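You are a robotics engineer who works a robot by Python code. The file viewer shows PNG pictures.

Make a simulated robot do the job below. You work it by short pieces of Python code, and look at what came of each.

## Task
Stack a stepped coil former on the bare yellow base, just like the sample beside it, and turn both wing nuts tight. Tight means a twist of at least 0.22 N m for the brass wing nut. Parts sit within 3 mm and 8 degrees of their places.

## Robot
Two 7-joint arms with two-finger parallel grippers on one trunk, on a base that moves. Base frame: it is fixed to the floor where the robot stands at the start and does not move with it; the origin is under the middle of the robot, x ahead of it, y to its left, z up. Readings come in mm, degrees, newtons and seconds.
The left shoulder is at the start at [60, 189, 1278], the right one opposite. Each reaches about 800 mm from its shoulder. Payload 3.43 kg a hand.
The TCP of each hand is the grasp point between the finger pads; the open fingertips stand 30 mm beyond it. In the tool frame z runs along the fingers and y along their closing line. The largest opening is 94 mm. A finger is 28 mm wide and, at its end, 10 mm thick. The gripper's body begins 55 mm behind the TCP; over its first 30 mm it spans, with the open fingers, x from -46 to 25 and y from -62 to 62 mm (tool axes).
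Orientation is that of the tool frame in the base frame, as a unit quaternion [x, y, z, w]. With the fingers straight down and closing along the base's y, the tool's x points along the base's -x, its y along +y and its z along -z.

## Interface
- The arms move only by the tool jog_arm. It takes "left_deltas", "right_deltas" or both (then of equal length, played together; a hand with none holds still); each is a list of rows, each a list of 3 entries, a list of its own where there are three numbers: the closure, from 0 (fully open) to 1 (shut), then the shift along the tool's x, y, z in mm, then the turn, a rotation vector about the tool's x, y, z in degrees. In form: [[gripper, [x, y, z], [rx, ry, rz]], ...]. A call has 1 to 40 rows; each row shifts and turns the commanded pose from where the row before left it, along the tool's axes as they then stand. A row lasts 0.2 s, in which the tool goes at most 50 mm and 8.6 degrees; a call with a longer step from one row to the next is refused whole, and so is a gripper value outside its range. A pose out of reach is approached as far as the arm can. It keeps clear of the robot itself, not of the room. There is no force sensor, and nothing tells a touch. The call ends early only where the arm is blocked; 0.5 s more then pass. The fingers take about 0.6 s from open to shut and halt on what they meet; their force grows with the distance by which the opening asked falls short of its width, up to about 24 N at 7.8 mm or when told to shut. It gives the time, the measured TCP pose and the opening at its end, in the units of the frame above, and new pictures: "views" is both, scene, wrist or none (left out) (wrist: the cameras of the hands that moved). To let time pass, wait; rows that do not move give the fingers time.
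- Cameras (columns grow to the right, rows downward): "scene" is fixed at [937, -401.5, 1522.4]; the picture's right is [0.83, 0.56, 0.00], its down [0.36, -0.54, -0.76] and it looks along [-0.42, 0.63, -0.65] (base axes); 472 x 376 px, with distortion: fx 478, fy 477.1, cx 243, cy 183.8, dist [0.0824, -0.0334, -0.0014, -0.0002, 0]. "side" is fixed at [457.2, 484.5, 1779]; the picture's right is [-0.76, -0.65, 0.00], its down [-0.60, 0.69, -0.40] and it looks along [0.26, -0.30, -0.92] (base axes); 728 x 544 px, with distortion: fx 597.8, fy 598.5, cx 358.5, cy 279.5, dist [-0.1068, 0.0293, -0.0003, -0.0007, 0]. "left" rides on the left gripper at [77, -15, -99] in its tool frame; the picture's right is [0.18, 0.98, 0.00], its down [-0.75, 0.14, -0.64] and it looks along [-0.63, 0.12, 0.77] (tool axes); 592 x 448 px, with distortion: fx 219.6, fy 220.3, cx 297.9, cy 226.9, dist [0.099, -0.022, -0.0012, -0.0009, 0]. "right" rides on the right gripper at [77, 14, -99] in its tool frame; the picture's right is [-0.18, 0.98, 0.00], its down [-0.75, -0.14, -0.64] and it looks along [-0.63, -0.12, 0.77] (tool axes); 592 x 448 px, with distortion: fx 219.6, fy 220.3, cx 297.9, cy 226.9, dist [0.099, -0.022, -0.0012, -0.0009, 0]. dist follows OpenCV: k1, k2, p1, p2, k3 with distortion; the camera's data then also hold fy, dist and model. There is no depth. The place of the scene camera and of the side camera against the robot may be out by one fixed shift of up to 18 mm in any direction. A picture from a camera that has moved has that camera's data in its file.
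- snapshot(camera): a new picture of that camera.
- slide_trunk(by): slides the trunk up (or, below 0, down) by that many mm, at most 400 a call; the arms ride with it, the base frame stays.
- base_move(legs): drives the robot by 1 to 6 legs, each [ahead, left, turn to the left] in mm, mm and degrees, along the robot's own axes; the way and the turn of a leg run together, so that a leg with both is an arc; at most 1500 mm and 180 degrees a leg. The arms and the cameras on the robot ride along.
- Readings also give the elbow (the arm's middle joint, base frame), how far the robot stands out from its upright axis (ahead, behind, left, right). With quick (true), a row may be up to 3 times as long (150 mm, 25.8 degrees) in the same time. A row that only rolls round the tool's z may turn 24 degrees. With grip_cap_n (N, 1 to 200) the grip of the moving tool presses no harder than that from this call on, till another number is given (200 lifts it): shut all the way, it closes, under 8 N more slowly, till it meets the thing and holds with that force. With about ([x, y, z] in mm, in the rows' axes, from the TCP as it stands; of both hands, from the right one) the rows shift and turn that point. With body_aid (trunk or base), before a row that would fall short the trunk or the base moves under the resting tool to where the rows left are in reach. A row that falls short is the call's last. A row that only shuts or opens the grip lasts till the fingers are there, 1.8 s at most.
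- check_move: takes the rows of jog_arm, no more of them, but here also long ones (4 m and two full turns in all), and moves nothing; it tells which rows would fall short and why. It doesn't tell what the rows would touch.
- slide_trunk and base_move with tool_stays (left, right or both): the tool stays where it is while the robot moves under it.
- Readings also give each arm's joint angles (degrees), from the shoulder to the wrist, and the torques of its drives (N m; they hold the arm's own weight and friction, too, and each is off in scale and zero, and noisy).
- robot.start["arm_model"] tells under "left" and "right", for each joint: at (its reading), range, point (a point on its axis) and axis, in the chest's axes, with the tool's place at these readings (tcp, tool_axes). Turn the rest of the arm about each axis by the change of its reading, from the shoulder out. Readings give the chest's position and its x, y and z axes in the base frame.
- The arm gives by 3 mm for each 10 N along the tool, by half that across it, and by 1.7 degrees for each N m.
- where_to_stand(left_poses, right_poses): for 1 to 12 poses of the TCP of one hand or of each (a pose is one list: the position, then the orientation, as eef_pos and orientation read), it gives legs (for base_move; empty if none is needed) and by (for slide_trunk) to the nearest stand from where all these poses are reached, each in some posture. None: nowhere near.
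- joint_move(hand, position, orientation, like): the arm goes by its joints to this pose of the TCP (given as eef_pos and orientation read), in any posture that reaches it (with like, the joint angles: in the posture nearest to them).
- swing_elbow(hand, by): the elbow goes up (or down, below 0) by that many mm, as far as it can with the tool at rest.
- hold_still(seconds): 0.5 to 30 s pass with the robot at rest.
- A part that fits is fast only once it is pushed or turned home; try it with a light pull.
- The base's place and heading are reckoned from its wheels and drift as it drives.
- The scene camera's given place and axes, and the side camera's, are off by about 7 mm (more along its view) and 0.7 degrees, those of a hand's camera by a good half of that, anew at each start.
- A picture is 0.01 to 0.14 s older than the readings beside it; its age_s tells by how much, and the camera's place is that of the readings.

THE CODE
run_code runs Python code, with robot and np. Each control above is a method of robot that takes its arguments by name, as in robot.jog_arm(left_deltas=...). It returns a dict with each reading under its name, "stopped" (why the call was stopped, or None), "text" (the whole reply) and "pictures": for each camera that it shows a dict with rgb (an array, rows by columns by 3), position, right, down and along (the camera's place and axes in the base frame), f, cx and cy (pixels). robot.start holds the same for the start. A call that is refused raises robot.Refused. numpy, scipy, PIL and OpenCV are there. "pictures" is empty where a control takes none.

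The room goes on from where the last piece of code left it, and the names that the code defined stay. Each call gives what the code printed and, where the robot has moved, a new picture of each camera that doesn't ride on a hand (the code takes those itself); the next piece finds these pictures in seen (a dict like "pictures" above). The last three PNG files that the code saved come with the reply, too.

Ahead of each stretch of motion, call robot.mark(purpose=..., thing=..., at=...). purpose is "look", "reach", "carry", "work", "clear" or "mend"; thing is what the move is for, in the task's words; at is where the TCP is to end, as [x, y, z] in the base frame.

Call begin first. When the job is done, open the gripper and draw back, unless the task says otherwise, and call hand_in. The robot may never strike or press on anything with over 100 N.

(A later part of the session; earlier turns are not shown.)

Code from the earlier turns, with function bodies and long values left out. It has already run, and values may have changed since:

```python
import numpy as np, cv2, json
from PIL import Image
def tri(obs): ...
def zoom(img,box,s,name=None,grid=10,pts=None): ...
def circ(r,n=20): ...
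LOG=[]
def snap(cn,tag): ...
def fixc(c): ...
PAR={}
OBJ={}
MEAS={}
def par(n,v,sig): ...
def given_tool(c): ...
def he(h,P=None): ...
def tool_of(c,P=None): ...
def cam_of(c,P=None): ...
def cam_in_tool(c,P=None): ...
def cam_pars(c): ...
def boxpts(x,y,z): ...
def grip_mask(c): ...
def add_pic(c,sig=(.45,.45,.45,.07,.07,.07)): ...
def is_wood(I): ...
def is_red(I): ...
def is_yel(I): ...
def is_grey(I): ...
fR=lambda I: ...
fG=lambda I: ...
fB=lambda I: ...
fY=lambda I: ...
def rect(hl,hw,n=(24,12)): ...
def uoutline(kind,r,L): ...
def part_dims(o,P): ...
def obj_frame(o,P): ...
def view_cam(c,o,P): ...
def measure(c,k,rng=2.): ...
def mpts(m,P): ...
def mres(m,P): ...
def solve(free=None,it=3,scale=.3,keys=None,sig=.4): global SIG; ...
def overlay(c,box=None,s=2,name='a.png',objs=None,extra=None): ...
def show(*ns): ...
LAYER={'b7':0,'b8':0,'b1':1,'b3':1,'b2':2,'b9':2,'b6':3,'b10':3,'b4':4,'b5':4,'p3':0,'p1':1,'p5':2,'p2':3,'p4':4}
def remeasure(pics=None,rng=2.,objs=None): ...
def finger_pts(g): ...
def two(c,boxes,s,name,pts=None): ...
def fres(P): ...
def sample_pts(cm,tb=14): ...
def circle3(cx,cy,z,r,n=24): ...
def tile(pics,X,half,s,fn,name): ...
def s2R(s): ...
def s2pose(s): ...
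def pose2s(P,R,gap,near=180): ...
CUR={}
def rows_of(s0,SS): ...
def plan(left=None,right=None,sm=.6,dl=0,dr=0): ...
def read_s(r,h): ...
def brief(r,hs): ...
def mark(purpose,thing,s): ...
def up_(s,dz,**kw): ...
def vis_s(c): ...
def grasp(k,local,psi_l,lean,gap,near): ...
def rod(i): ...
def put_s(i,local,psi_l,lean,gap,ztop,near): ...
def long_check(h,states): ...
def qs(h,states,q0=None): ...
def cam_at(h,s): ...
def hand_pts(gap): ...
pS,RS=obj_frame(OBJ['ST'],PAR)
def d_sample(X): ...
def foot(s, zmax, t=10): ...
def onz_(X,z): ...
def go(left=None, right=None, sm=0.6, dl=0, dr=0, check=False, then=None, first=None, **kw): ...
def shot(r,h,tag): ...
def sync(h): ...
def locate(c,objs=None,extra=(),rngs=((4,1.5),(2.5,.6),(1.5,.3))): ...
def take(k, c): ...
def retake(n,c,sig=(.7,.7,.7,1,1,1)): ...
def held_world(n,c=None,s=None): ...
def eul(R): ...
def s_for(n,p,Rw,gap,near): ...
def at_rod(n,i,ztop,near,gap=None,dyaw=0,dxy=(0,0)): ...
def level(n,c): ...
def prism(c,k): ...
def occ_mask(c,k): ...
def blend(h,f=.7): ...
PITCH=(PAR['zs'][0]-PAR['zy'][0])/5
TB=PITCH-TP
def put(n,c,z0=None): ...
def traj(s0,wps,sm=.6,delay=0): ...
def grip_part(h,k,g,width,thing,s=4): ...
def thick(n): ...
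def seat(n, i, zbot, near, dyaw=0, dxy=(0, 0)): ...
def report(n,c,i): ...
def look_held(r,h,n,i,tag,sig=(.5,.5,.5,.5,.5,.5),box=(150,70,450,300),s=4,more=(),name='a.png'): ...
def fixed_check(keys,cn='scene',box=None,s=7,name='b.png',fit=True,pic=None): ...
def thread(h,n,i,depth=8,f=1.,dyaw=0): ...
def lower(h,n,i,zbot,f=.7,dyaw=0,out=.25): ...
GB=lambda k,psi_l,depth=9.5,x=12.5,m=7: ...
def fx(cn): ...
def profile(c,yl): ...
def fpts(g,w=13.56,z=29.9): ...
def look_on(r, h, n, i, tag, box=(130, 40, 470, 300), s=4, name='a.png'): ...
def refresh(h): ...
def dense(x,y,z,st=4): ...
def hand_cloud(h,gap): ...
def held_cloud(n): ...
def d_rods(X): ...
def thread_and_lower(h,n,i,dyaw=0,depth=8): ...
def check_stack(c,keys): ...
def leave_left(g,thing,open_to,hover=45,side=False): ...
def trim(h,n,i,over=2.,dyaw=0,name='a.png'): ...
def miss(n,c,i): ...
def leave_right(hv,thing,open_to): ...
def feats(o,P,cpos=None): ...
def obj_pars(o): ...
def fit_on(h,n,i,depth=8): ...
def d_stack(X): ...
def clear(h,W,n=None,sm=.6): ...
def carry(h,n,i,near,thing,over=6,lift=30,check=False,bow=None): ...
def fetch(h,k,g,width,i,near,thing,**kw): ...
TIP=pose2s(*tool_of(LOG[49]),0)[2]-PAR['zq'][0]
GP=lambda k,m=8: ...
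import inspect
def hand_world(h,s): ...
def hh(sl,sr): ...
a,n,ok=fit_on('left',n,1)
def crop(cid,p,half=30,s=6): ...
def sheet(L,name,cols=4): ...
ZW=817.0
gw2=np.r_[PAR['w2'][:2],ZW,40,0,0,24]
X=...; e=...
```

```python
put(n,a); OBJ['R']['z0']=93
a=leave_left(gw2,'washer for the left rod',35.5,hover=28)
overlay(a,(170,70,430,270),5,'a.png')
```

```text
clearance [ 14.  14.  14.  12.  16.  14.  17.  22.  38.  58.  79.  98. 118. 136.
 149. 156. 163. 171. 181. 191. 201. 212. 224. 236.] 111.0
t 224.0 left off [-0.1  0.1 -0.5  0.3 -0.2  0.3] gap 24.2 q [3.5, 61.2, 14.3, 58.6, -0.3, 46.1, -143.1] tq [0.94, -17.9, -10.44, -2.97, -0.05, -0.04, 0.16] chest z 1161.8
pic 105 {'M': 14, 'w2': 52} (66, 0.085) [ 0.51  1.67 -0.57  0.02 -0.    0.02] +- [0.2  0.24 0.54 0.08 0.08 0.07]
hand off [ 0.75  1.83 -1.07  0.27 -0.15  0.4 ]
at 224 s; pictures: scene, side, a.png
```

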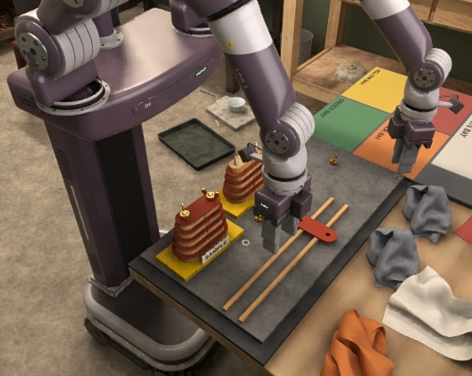

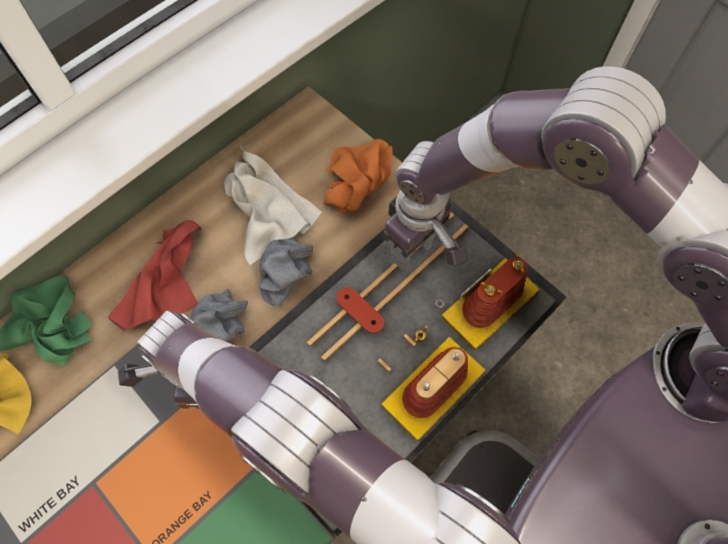

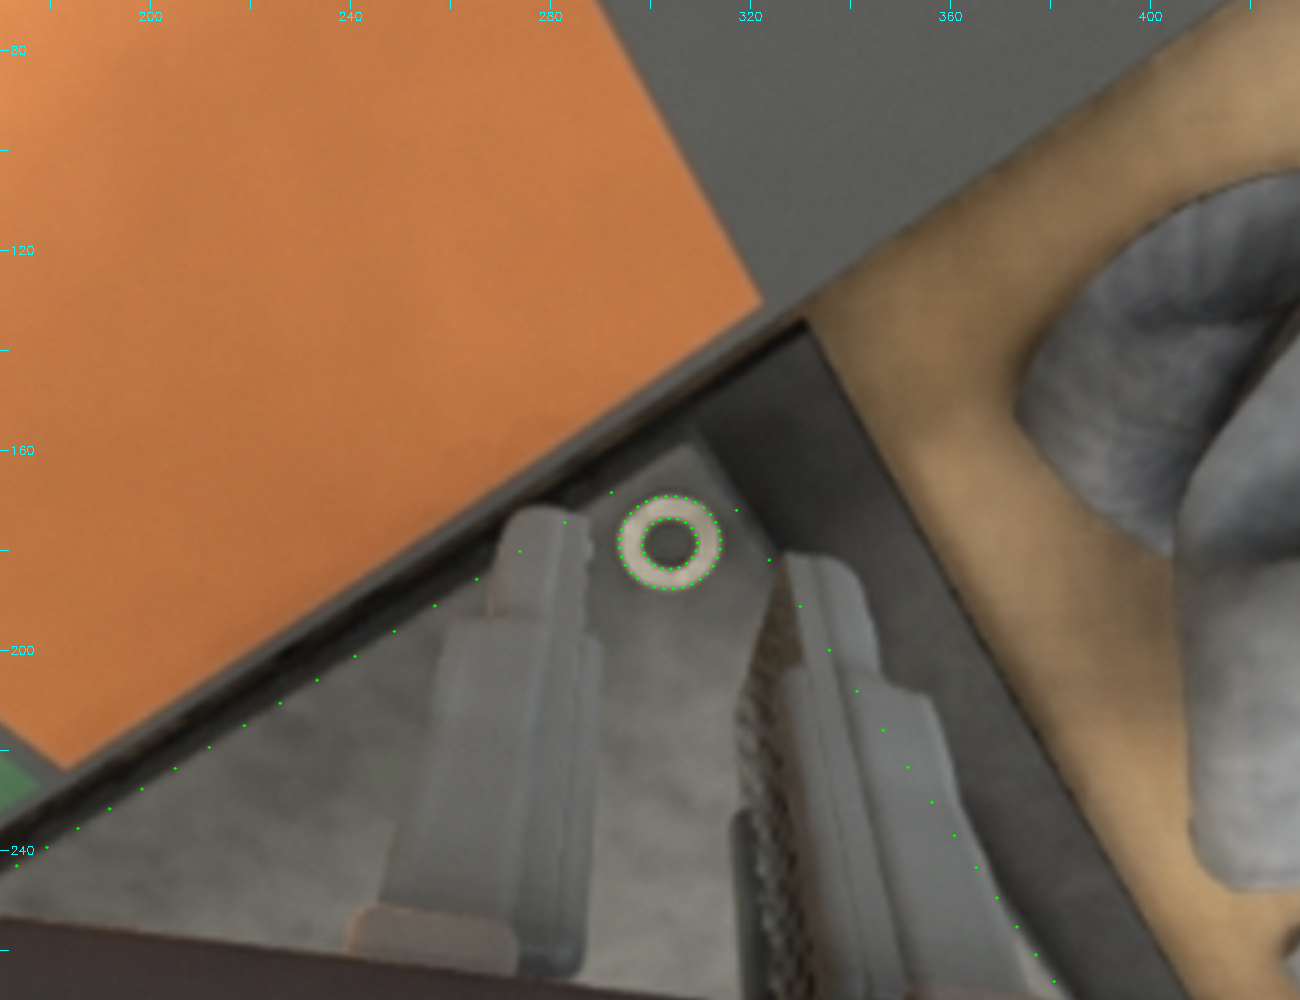

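```python
h='right'; b=refresh(h); sync(h)
gp=grasp('p4',near=175,**GP('p4')); hv=up_(gp,22)
mark('reach','red plate of the fifth step',gp)
r=go(right=[(up_(hv,10),170),(hv,80)],sm=.5,views='wrist'); b=shot(r,h,'pre p4'); locate(b); print('hand off',(vis_s(b)-CUR[h])[:6].round(2))
b,m=fetch('right','p4',gp,36,0,265,'red plate of the fifth step')
print('miss',miss(m,b,0))
```

```text
pic 106 {'p4': 126, 'Q': 139, 'M': 41, 'w1': 52} (358, 0.118) [ 0.09 -0.31 -0.4   0.01 -0.03 -0.07] +- [0.12 0.09 0.1  0.04 0.07 0.02]
t 225.7 right off [ 0.4 -0.3 -0.8  0.   0.2  0.2] gap 44.1 q [-19.1, 53.9, 11.8, 80.0, -0.2, 34.3, 24.1] tq [0.05, -15.71, -8.87, -3.68, -0.02, -0.05, -0.09] chest z 1161.8
pic 107 {'p4': 121, 'Q': 127, 'M': 39, 'w1': 52} (339, 0.116) [ 1.38  0.4   0.78  0.03 -0.05  0.03] +- [0.09 0.06 0.1  0.04 0.05 0.03]
hand off [ 1.03 -0.15  0.47  0.08  0.16  0.12]
t 227.6 right off [0.3 0.3 0.  0.  0.1 0.1] gap 35.1 q [-19.1, 56.7, 12.6, 78.5, 0.0, 32.1, 23.8] tq [0.3, -14.29, -7.92, -3.02, -0.11, 0.04, -0.04] chest z 1161.8
pic 108 {'Q': 117, 'M': 36, 'w1': 52, 'h_p4_108': 92} (297, 0.142) [ 0.42  0.23 -0.04  0.07 -0.02 -0.02] +- [0.09 0.11 0.1  0.05 0.06 0.03]
part [693.49 204.56 827.46] [-4.86  0.05  0.28] was [693.19 204.49  -4.8 ] [827.64] hand off [ 0.43  0.05 -0.33  0.07  0.05 -0.05]
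via 0.55 clearance rods, sample, stack [19.2 75.1 35.7]
t 231.5 right off [ 1.3  1.3 -0.4 -0.1  0.3 -0.1] gap 35.1 q [-33.9, 19.8, 21.7, 116.5, -0.7, 22.2, -50.8] tq [-0.38, -10.68, -7.14, -2.63, -0.1, -0.02, 0.01] chest z 1167.0
pic 109 {'Y': 39, 'SY': 13, 's_p3': 8, 's_p1': 13, 'Q': 105, 'M': 37, 's_p5': 9, 's_p2': 18, 'w1': 13, 'h_p4_109': 77} (332, 0.111) [-0.96 -0.9   0.15 -0.02 -0.01  0.03] +- [0.16 0.14 0.24 0.05 0.06 0.04]
  hole-rod0 [0.08 0.19] over tip 5.7 over base 110.13
  hole-rod1 [0.1  0.19] over tip 5.26 over base 109.7
  ypr [-0.02  0.39  0.09] in hand [ 1.600e-01 -1.100e-01  2.838e+01  2.000e-02  3.000e-02  6.000e-02] hand off [-0.02  0.23 -0.64  0.04  0.36 -0.12]
miss 0.2157385230529091
at 232 s; pictures: scene, side, a.png, c.png
```

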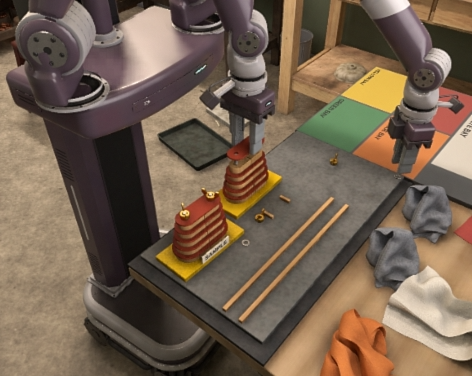

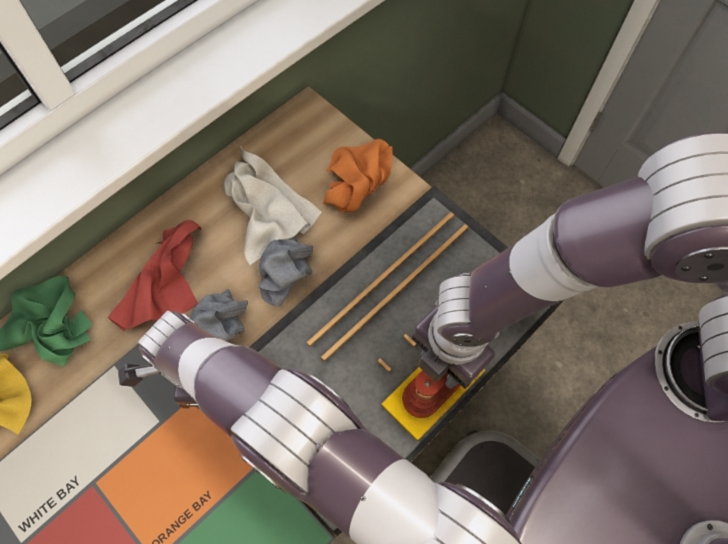

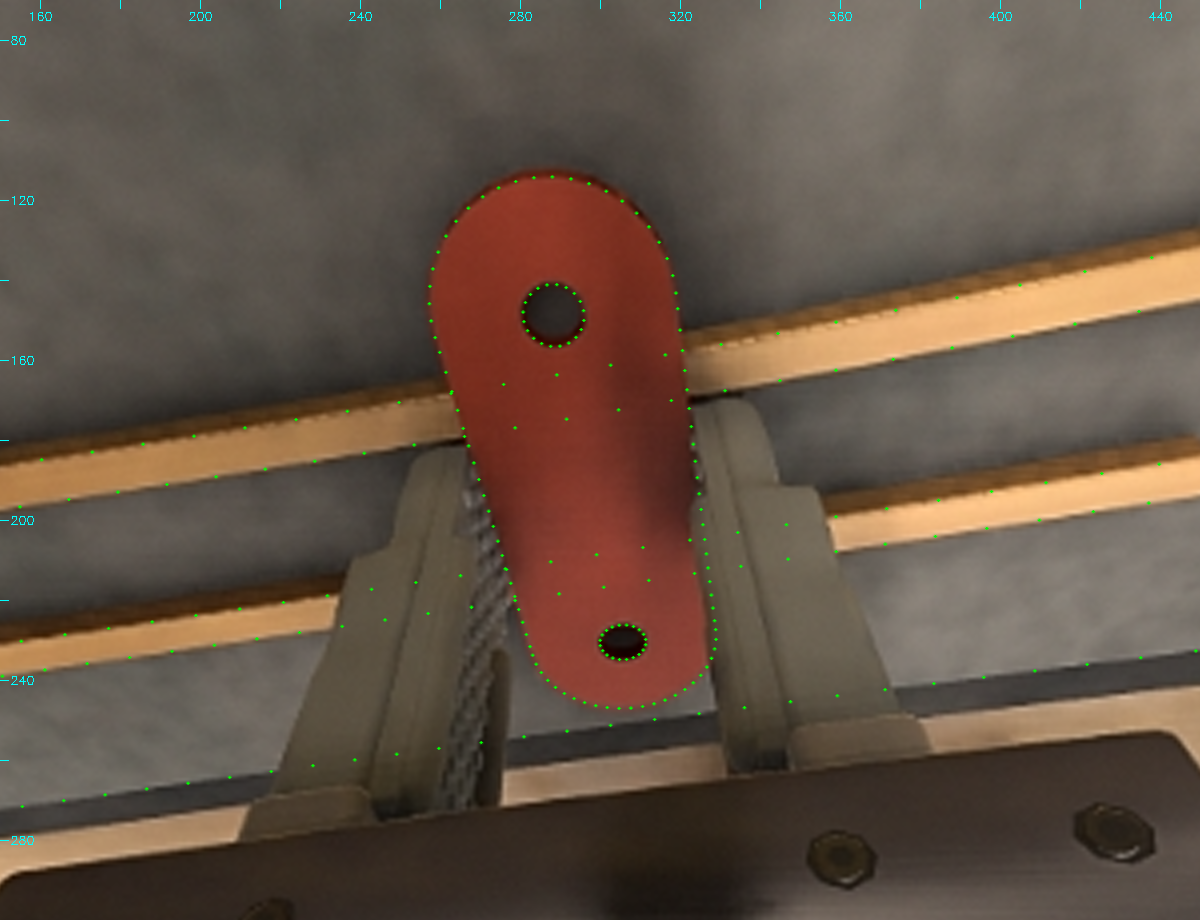

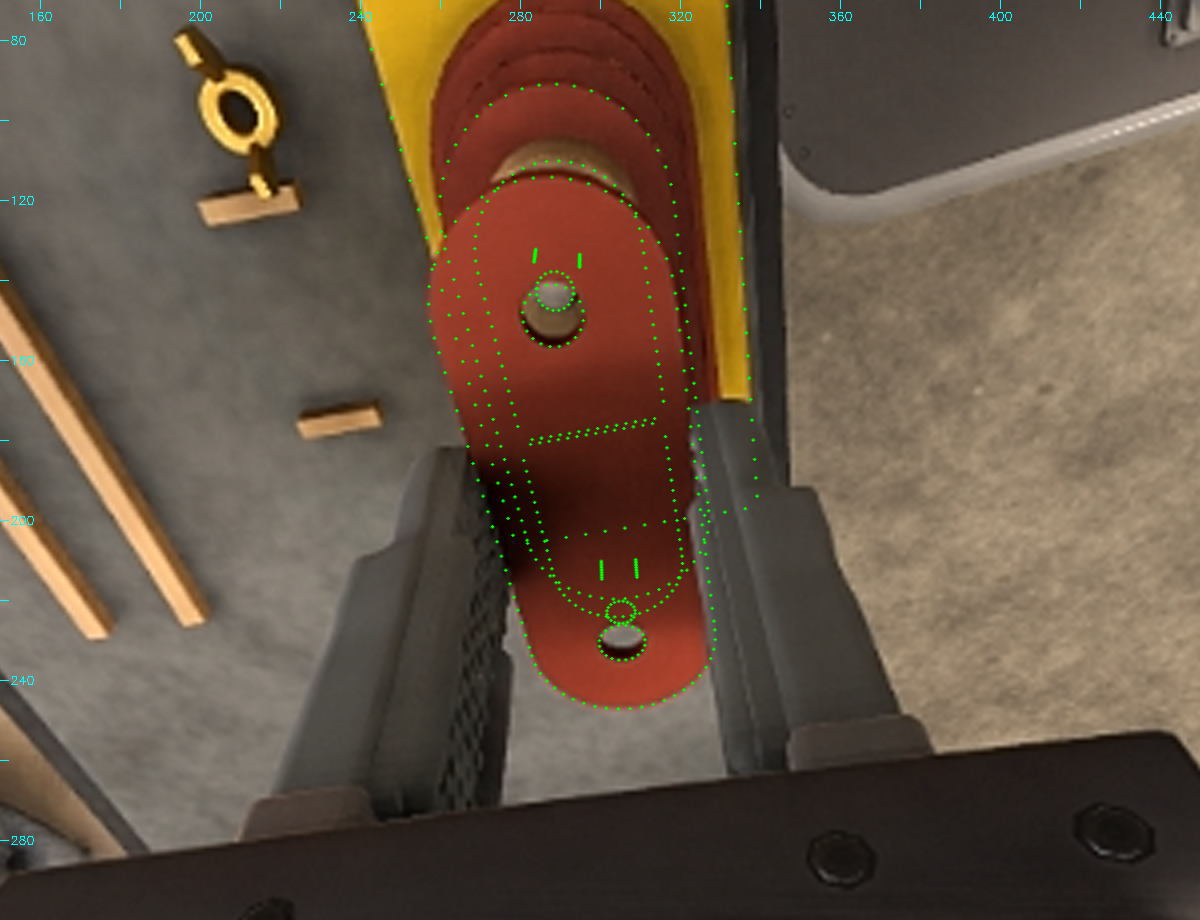

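```python
zb_=PAR['zy'][0]+4*PITCH+TB
r=thread('right',m,0,depth=PAR['rod'][2]-zb_-.4); b,m=look_on(r,'right',m,0,'down p4'); print('seat',zb_-PAR['zy'][0])
```

```text
t 234.0 right off [-1.   1.2 -1.5 -0.1 -0.4  0.1] gap 35.1 q [-33.3, 22.2, 23.7, 115.9, 1.0, 17.8, -53.1] tq [0.65, -9.9, -7.17, -2.62, -0.12, 0.18, -0.03] chest z 1167.0
pic 110 {'Y': 36, 'SY': 11, 's_p3': 8, 's_p1': 11, 'Q': 100, 'M': 34, 's_p5': 11, 's_p2': 12, 'h_p4_110': 52} (275, 0.11) [-0.62 -1.02  0.79 -0.02 -0.02  0.01] +- [0.16 0.12 0.24 0.05 0.06 0.05]
  hole-rod0 [-0.32 -0.65] over tip -16.38 over base 88.05
  hole-rod1 [-0.35 -0.65] over tip -15.95 over base 88.49
  ypr [ 0.03 -0.39  0.  ] in hand [ 1.400e-01 -5.000e-02  2.838e+01 -0.000e+00  1.000e-02  1.000e-02] hand off [-0.28 -0.68 -0.16 -0.03 -0.36  0.02]
  outline px [0.28 1.36] 52 shift [-0.01  0.06 -0.   -0.02 -0.02 -0.06]
seat 88.02690964282272
at 234 s; pictures: scene, side, a.png
```

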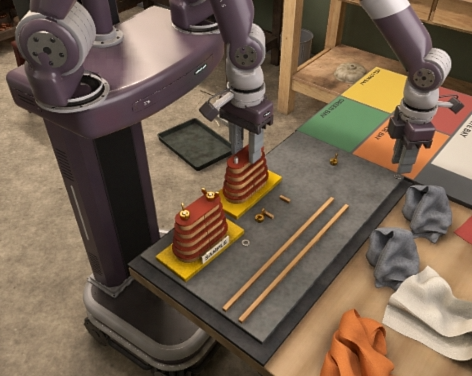

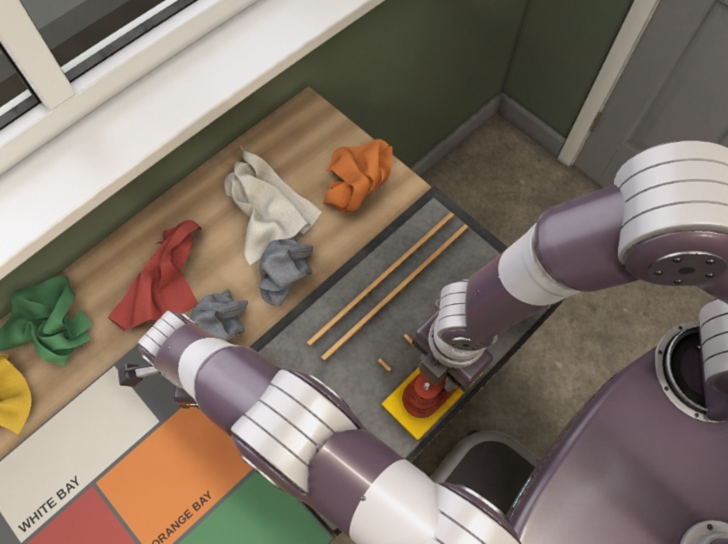

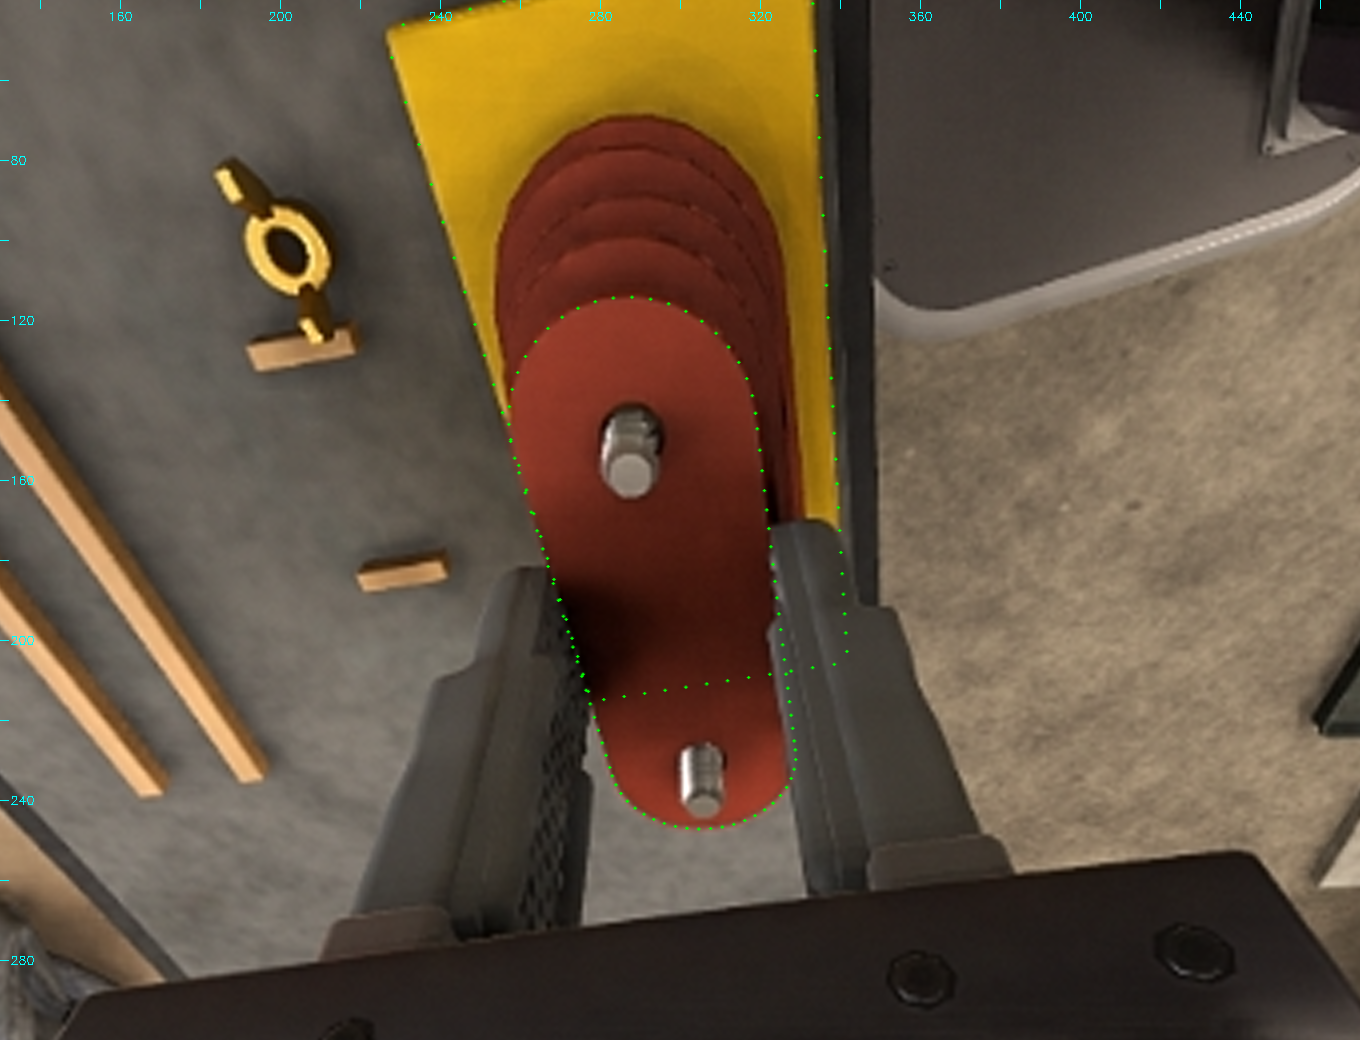

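```python
c=LOG[105]; cc=cam_of(c); P,Rt=tool_of(c)
Image.fromarray(zoom(c.rgb,(60,200,560,448),2.5,grid=20)).save('a.png')
for uv in ((163,254),(447,291)):
    d=Rt.T@cc.ray(uv); o=Rt.T@(cc.pos-P)
    for z in (-55,-52.6): print(uv,z,(o+d*(z-o[2])/d[2]).round(1))
X=hand_cloud('left',24); 
for z0,z1 in((-130,-86),(-86,-54),(-54,-20),(-20,31)):
    k=(X[:,2]>z0)&(X[:,2]<=z1); print(z0,z1,X[k].min(0),X[k].max(0))
print(PAR['ST'],PAR['zs'],PAR['SY'],pS)
s_=fx('scene'); Image.fromarray(zoom(s_['rgb'],(160,40,460,290),4.4)).save('b.png')
```

```text
(163, 254) -55 [ 23.4 -47.8 -55. ]
(163, 254) -52.6 [ 20.5 -49.4 -52.6]
(447, 291) -55 [ 23.1  43.4 -55. ]
(447, 291) -52.6 [ 20.2  46.6 -52.6]
-130 -86 [  64.  -32. -120.] [100.   0. -88.]
-86 -54 [-46. -64. -60.] [ 25.  64. -55.]
-54 -20 [-14.     -28.     -50.9375] [ 14.   28.  -22.5]
-20 31 [-14.     -28.     -18.4375] [14. 28. 30.]
[533.65693508  47.6691699   82.52874913] [918.92498811] [533.58391204  47.53463851  82.70047845] [534.29699058  49.22892569 917.63483998]
at 234 s; pictures: a.png, b.png
```

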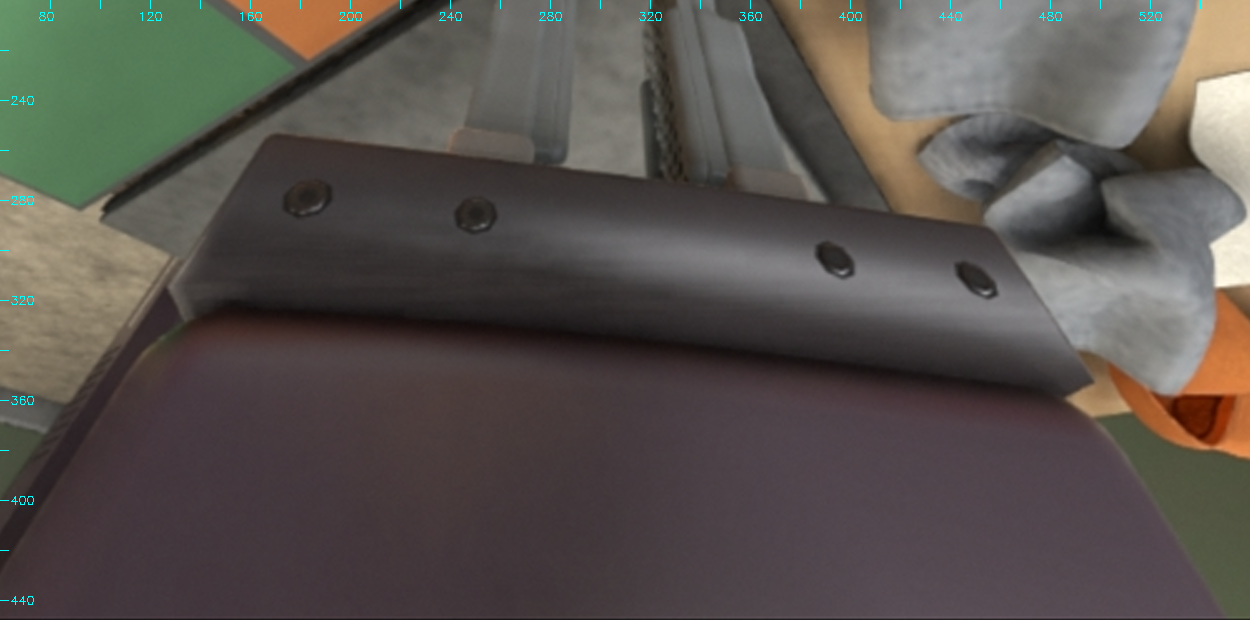

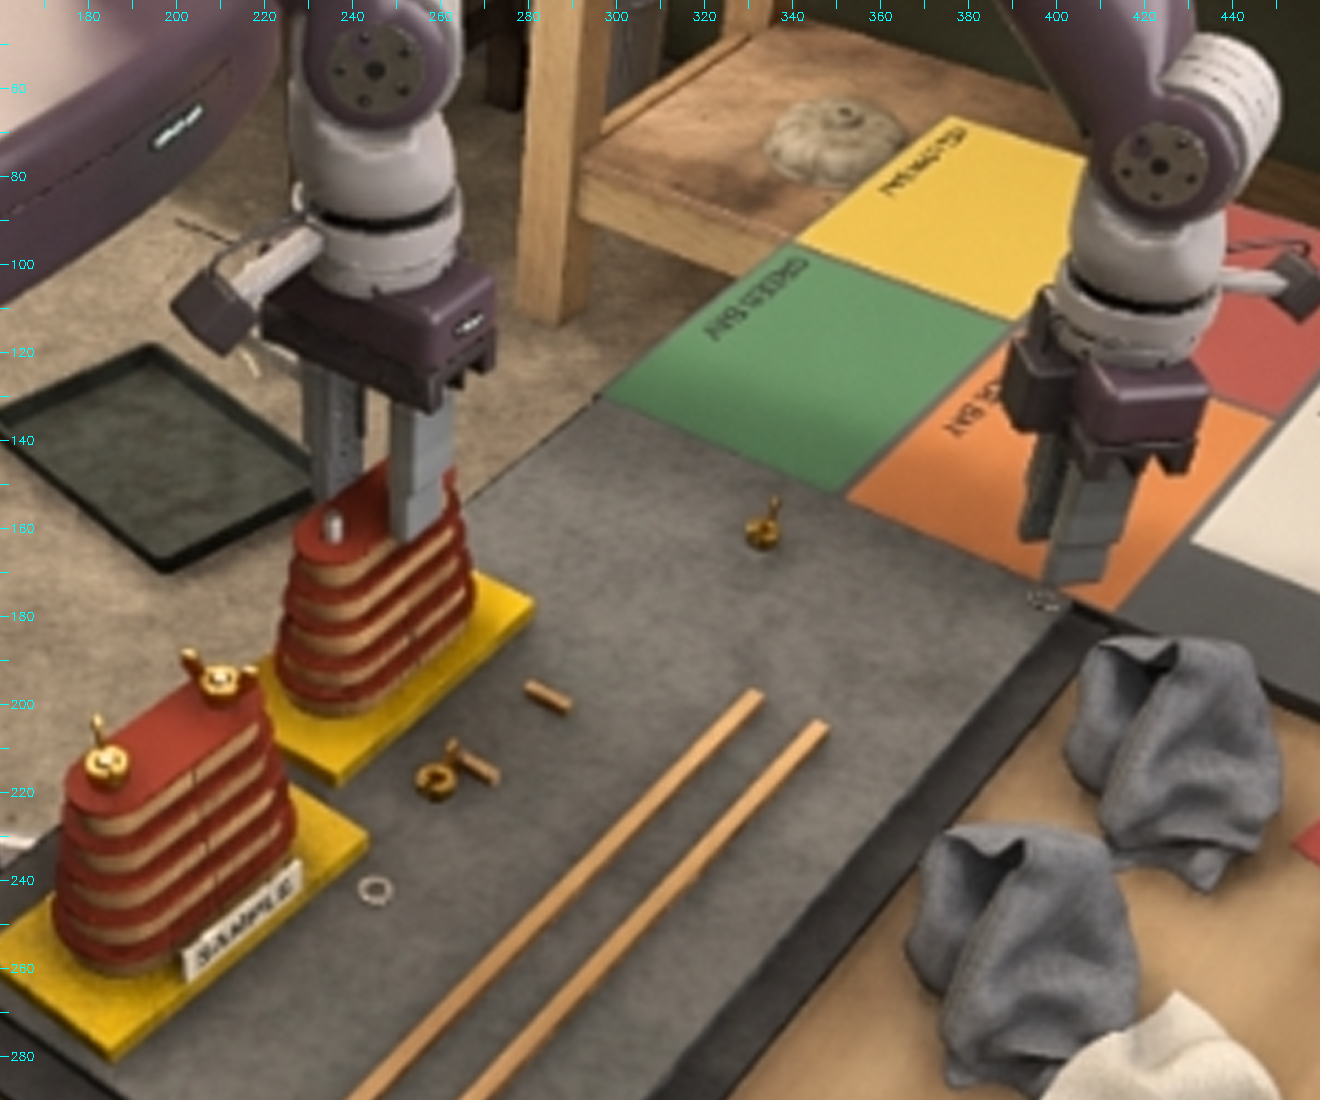

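```python
c=LOG[105]; cc=cam_of(c); P,Rt=tool_of(c)
for uv in ((165,255),(127,316),(100,355),(62,415),(456,291),(497,353),(510,385),(548,445),(110,350),(75,425)):
    d=Rt.T@cc.ray(uv); o=Rt.T@(cc.pos-P); print(uv,(o+d*(23.4-o[0])/d[0]).round(1))
par('dimn',[8.5,4.2],[1,1]); par('zn',824,3.)
par('n1',[588,171,90],[3,3,10]); par('n2',[630,423,90],[3,3,10])
for k in('n1','n2'): OBJ[k]=dict(kind='n',k=5,pose=k,z='zn',on=False)
NP={'n1':(43,16,32,66,42,54,80,73,92,110),'n2':(76,36,18,95,35,75,17,82,94)}
for rng in (4,2.5,1.5):
    for k in NP:
        for i in NP[k]: measure(LOG[i],k,rng)
    keys=[(i,k) for k in NP for i in NP[k] if (i,k) in MEAS]
    print(solve(free=['n1','n2','zn','dimn'],keys=keys,it=3)); show('n1','n2','zn','dimn')
def crop2(cid,p,pts,half=30,s=6):
    c=LOG[cid]; cc=cam_of(c); uv=cc.proj(np.array(p,float)); u,v=int(round(uv[0])),int(round(uv[1]))
    o=zoom(c.rgb,(u-half,v-half,u+half,v+half),s,grid=10,pts=cc.proj(pts)); cv2.putText(o,str(cid),(o.shape[1]-40,o.shape[0]-8),0,.6,(255,255,0),2); return o
def fpts(k):
    p,R=obj_frame(OBJ[k],PAR); return p+np.concatenate([f[0] for f in feats(OBJ[k],PAR)])@R.T
sheet([crop2(i,np.r_[PAR['n2'][:2],828],fpts('n2'),48,5) for i in (76,36,95)]+[crop2(i,np.r_[PAR['n1'][:2],828],fpts('n1'),48,5) for i in (43,16,32)],'b.png',3)
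```

```text
(165, 255) [ 23.4 -47.1 -55.3]
(127, 316) [ 23.4 -46.7 -73.5]
(100, 355) [ 23.4 -46.9 -81.4]
(62, 415) [ 23.4 -46.6 -90.2]
(456, 291) [ 23.4  46.5 -54.7]
(497, 353) [ 23.4  46.5 -73.5]
(510, 385) [ 23.4  44.2 -80.7]
(548, 445) [ 23.4  44.4 -90.8]
(110, 350) [ 23.4 -45.7 -80.4]
(75, 425) [ 23.4 -43.9 -91.4]
(932, 0.231)
n1 [588.09 171.38  94.05] +- [0.02 0.02 9.09]
n2 [631.12 423.77  81.02] +- [0.03 0.03 6.03]
zn [824.59] +- [0.04]
dimn [8.38 4.38] +- [0.03 0.02]
(948, 0.174)
n1 [588.1  171.4   88.35] +- [0.02 0.02 8.28]
n2 [631.21 423.86  87.54] +- [0.02 0.02 5.59]
zn [824.59] +- [0.04]
dimn [8.43 4.47] +- [0.1  0.06]
(947, 0.168)
n1 [588.1  171.4   90.91] +- [0.02 0.02 6.63]
n2 [631.22 423.87  89.24] +- [0.02 0.02 8.19]
zn [824.58] +- [0.04]
dimn [8.4  4.45] +- [0.04 0.02]
at 234 s; pictures: b.png
```

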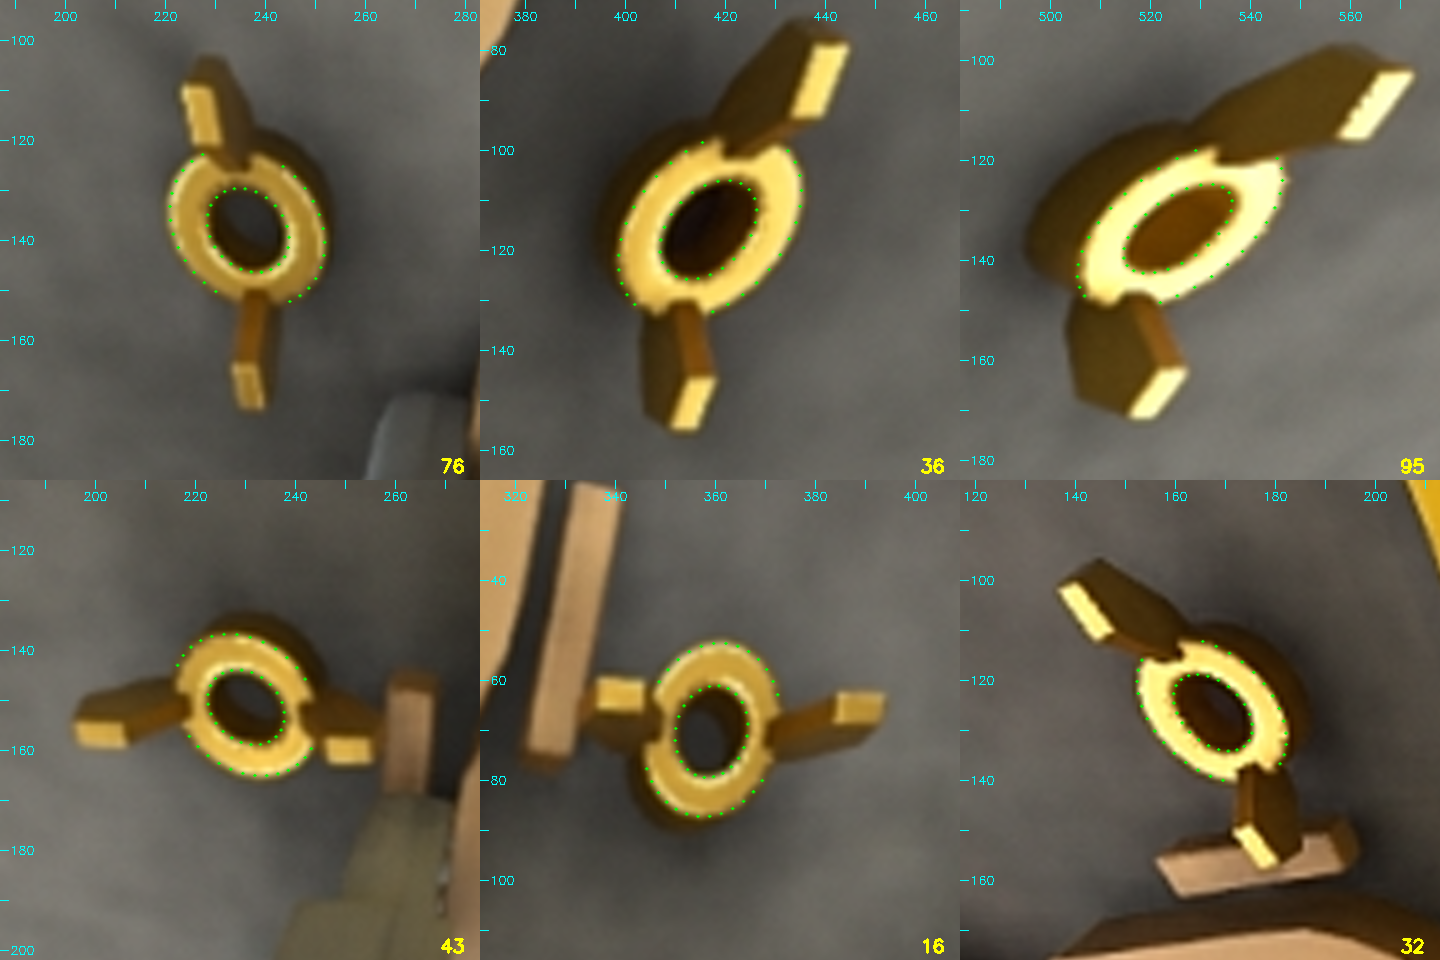

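```python
C_=lambda i:cam_of(LOG[i])
for name,obs in (('n2',{76:((227.8,115.3),(236.7,169.3)),36:((439,86),(413.5,150.3)),95:((565,109),(521.5,166.3))}),('n1',{43:((201,156.7),(250.6,160)),16:((341,62.7),(388.7,65.7)),32:((142,106.3),(176.3,152.7))})):
    W_=[[],[]]
    for i,uvs in obs.items():
        for uv in uvs:
            X=C_(i).onz(np.array(uv),835); W_[int(X[1]>PAR[name][1])].append((C_(i),uv))
    X0_,e0=tri(W_[0]); X1_,e1=tri(W_[1]); d=X1_-X0_
    print(name,X0_.round(1),X1_.round(1),e0,e1,'yaw',np.degrees(np.arctan2(d[1],d[0])).round(1),'half',np.linalg.norm(d).round(1)/2,((X0_+X1_)/2)[:2]-PAR[name][:2])
    par(name,[*PAR[name][:2],np.degrees(np.arctan2(d[1],d[0]))],[3,3,5])
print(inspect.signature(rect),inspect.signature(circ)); print(rect(2,1,(2,1)))
```

```text
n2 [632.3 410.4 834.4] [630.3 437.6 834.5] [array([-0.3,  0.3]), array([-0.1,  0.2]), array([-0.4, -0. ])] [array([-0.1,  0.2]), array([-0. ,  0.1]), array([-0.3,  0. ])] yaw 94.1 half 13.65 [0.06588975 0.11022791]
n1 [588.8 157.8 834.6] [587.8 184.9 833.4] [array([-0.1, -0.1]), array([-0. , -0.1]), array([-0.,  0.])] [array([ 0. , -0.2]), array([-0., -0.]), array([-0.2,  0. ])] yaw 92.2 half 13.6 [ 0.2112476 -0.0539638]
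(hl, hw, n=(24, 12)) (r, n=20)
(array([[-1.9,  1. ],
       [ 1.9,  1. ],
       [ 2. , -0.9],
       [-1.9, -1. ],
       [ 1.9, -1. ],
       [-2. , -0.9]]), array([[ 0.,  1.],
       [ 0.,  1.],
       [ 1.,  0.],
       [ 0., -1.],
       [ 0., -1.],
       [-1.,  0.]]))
at 234 s; pictures: none, as the robot has not moved
```

```python
par('dimg',[13.6,2.6,1.5,9.9],[1,1,.5,1.5])   # wing top: radius of its middle, half length, half thickness, height over the hub
_feats1=feats
def feats(o,P,cpos=None):
    if o['kind']=='n':
        z3=lambda A,z=0:np.c_[A,np.full(len(A),z)]
        ro,ri=P['dimn']; rc,hl,ht,hz=P['dimg']; A,N=circ(ro,36); A2,N2=circ(ri,24); k=np.abs(N[:,1])>.4; F=[]
        if o.get('hub',True): F.append((z3(A[k]),z3(N[k]),-1,fR,None,None,1.))
        if o.get('holes',True): F.append((z3(A2),z3(N2),1,fR,None,None,1.))
        if o.get('wings',True):
            t=np.linspace(-.7,.7,5); u=np.array([-.4,.4])
            B=np.r_[np.c_[t*hl,0*t+ht],np.c_[t*hl,0*t-ht],np.c_[0*u+hl,u*ht],np.c_[0*u-hl,u*ht]]; M=np.array([(0,1)]*5+[(0,-1)]*5+[(1,0)]*2+[(-1,0)]*2,float)
            F.append((z3(np.r_[B+[rc,0],B-[rc,0]],hz),z3(np.r_[M,M]),-1,fR,None,None,1.))
        return F
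    return _feats1(o,P,cpos)
for rng in (2,1.5,1.2):
    for k in NP:
        for i in NP[k]: measure(LOG[i],k,rng)
    keys=[(i,k) for k in NP for i in NP[k] if (i,k) in MEAS]
    print(solve(free=['n1','n2','zn','dimn','dimg'],keys=keys,it=3))
show('n1','n2','zn','dimn','dimg')
sheet([crop2(i,np.r_[PAR['n2'][:2],828],fpts('n2'),48,5) for i in (76,36,95)]+[crop2(i,np.r_[PAR['n1'][:2],828],fpts('n1'),48,5) for i in (43,16,32)],'b.png',3)
print(MEAS[keys[0]].keys())
```

```text
(1479, 0.173)
(1478, 0.173)
(1478, 0.173)
n1 [588.09 171.38  92.99] +- [0.02 0.02 0.09]
n2 [631.2  423.86  94.06] +- [0.02 0.02 0.09]
zn [824.65] +- [0.03]
dimn [8.39 4.45] +- [0.01 0.01]
dimg [13.6  2.6  1.5  9.9] +- [1.  1.  0.5 1.5]
dict_keys(['c', 'o', 'ok', 'e', 'n', 'w', 'cpos'])
at 234 s; pictures: b.png
```

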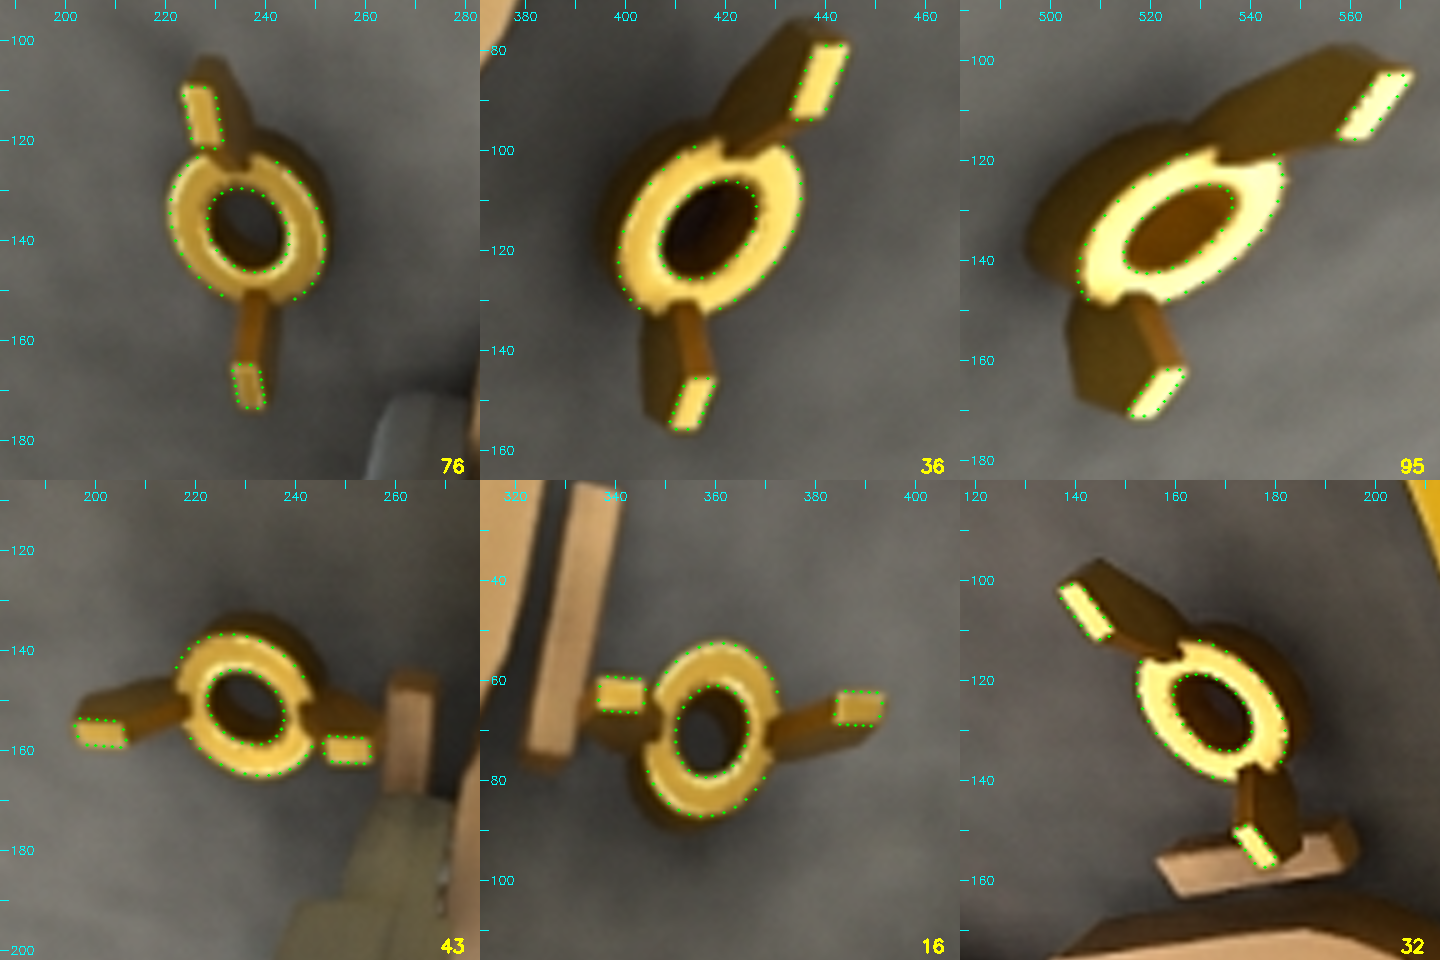

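```python
for k in('n1','n2'): OBJ[k]['on']=True; LAYER[k]=5
_hc0=hand_cloud
def box_(x0,x1,y0,y1,z0,z1,st=4.):
    g=lambda a,b:np.linspace(a,b,max(2,int(np.ceil((b-a)/st))+1))
    X=np.stack(np.meshgrid(g(x0,x1),g(y0,y1),g(z0,z1),indexing='ij'),-1).reshape(-1,3)
    return X[(X[:,0]==x0)|(X[:,0]==x1)|(X[:,1]==y0)|(X[:,1]==y1)|(X[:,2]==z1)]
def hand_cloud(h,gap):
    X=_hc0(h,gap); X=X[(X[:,2]<-86)|(X[:,2]>-54)]; w=max(49,gap/2+16)
    return np.r_[X,box_(-25,25,-w,w,-100,-52.5),box_(-46,-25,-28,28,-100,-52.5)]
put(m,b)
def cl1(h,s):
    P,R=s2pose(s); X=hand_cloud(h,s[6]); X[X[:,2]>29,2]+=TIP; X=P+X@R.T; return np.round([d_rods(X),d_sample(X),d_stack(X)],1)
for psi in (160,165,170,175,180,185,190): print(psi,cl1('right',np.r_[PAR['w1'][:2],ZW,psi,0,0,24]),cl1('right',np.r_[PAR['w1'][:2],ZW+25,psi,0,0,24]))
for psi in (93,273): 
    for h in('right','left'): print(h,psi,cl1(h,np.r_[PAR['n1'][:2],824.65+2+TIP,psi,0,0,20]))
```

```text
160 [26.   1.8 20. ] [38.7  2.7 42.9]
165 [33.6  5.6 25.2] [44.2  6.5 45.6]
170 [42.   9.7 32.1] [50.9 10.6 49.7]
175 [50.4  5.7 39.6] [58.  14.  54.9]
180 [58.2  0.2 46.9] [64.9 16.1 56.4]
185 [65.3  0.  51.2] [68.4 17.8 54.5]
190 [67.1  0.  50. ] [67.1 19.1 53.3]
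right 93 [19.9 29.3  5.7]
left 93 [19.9 29.3  5.7]
right 273 [19.9 10.4  5.7]
left 273 [19.9 35.6  5.7]
at 234 s; pictures: none, as the robot has not moved
```

```python
h='right'; gw1=np.r_[PAR['w1'][:2],ZW,171.5,0,0,24]
blend(h,.7); c0=CUR[h].copy(); c0[6]=43; CUR[h][6]=43
top=c0.copy(); top[2]=PAR['rod'][2]+16
mid=np.array([590,160,938,200,0,0,24.]); hv=up_(gw1,24)
W=[(up_(c0,8),60),(top,120),(mid,170),(up_(hv,45),170),(hv,90)]
cl=clear(h,W,sm=.4); print(cl[:,0].round(0),cl[:,1].round(0))
assert cl[:,1].min()>9 and cl[:,0].min()>9
mark('clear','washer for the right rod',hv)
r=go(right=W,first={h:43},sm=.4,views='wrist'); b=shot(r,h,'pre w1'); locate(b); print('hand off',(vis_s(b)-CUR[h])[:6].round(2))
overlay(b,(130,20,470,300),4,'a.png')
```

```text
[24. 24. 24. 23. 24. 20. 17. 14. 12. 11. 10. 10. 15. 19. 23. 28. 33. 39.
 45. 50. 55. 59. 63. 68. 74. 79. 81. 80. 77. 70. 64. 59. 54. 53.] [105. 109. 109. 107. 104.  99.  94.  88.  83.  79.  74.  71.  69.  66.
  62.  59.  57.  55.  53.  50.  48.  41.  36.  31.  28.  25.  23.  21.
  19.  17.  12.  12.  12.  12.]
t 238.5 right off [-0.4  1.4  0.8 -0.2  0.1 -0.2] gap 24.0 q [-8.4, 37.4, 26.3, 102.7, 0.6, 13.6, 16.6] tq [0.01, -13.03, -7.18, -2.06, -0.07, -0.05, -0.07] chest z 1167.0
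pic 111 {'Y': 21, 'SY': 31, 'ST': 36, 'Q': 67, 'w1': 52, 'n1': 78} (285, 0.151) [ 0.39 -0.11 -0.34  0.    0.11 -0.08] +- [0.04 0.05 0.08 0.04 0.03 0.02]
hand off [-0.56  0.43  0.07 -0.24  0.26 -0.16]
at 239 s; pictures: scene, side, a.png
```

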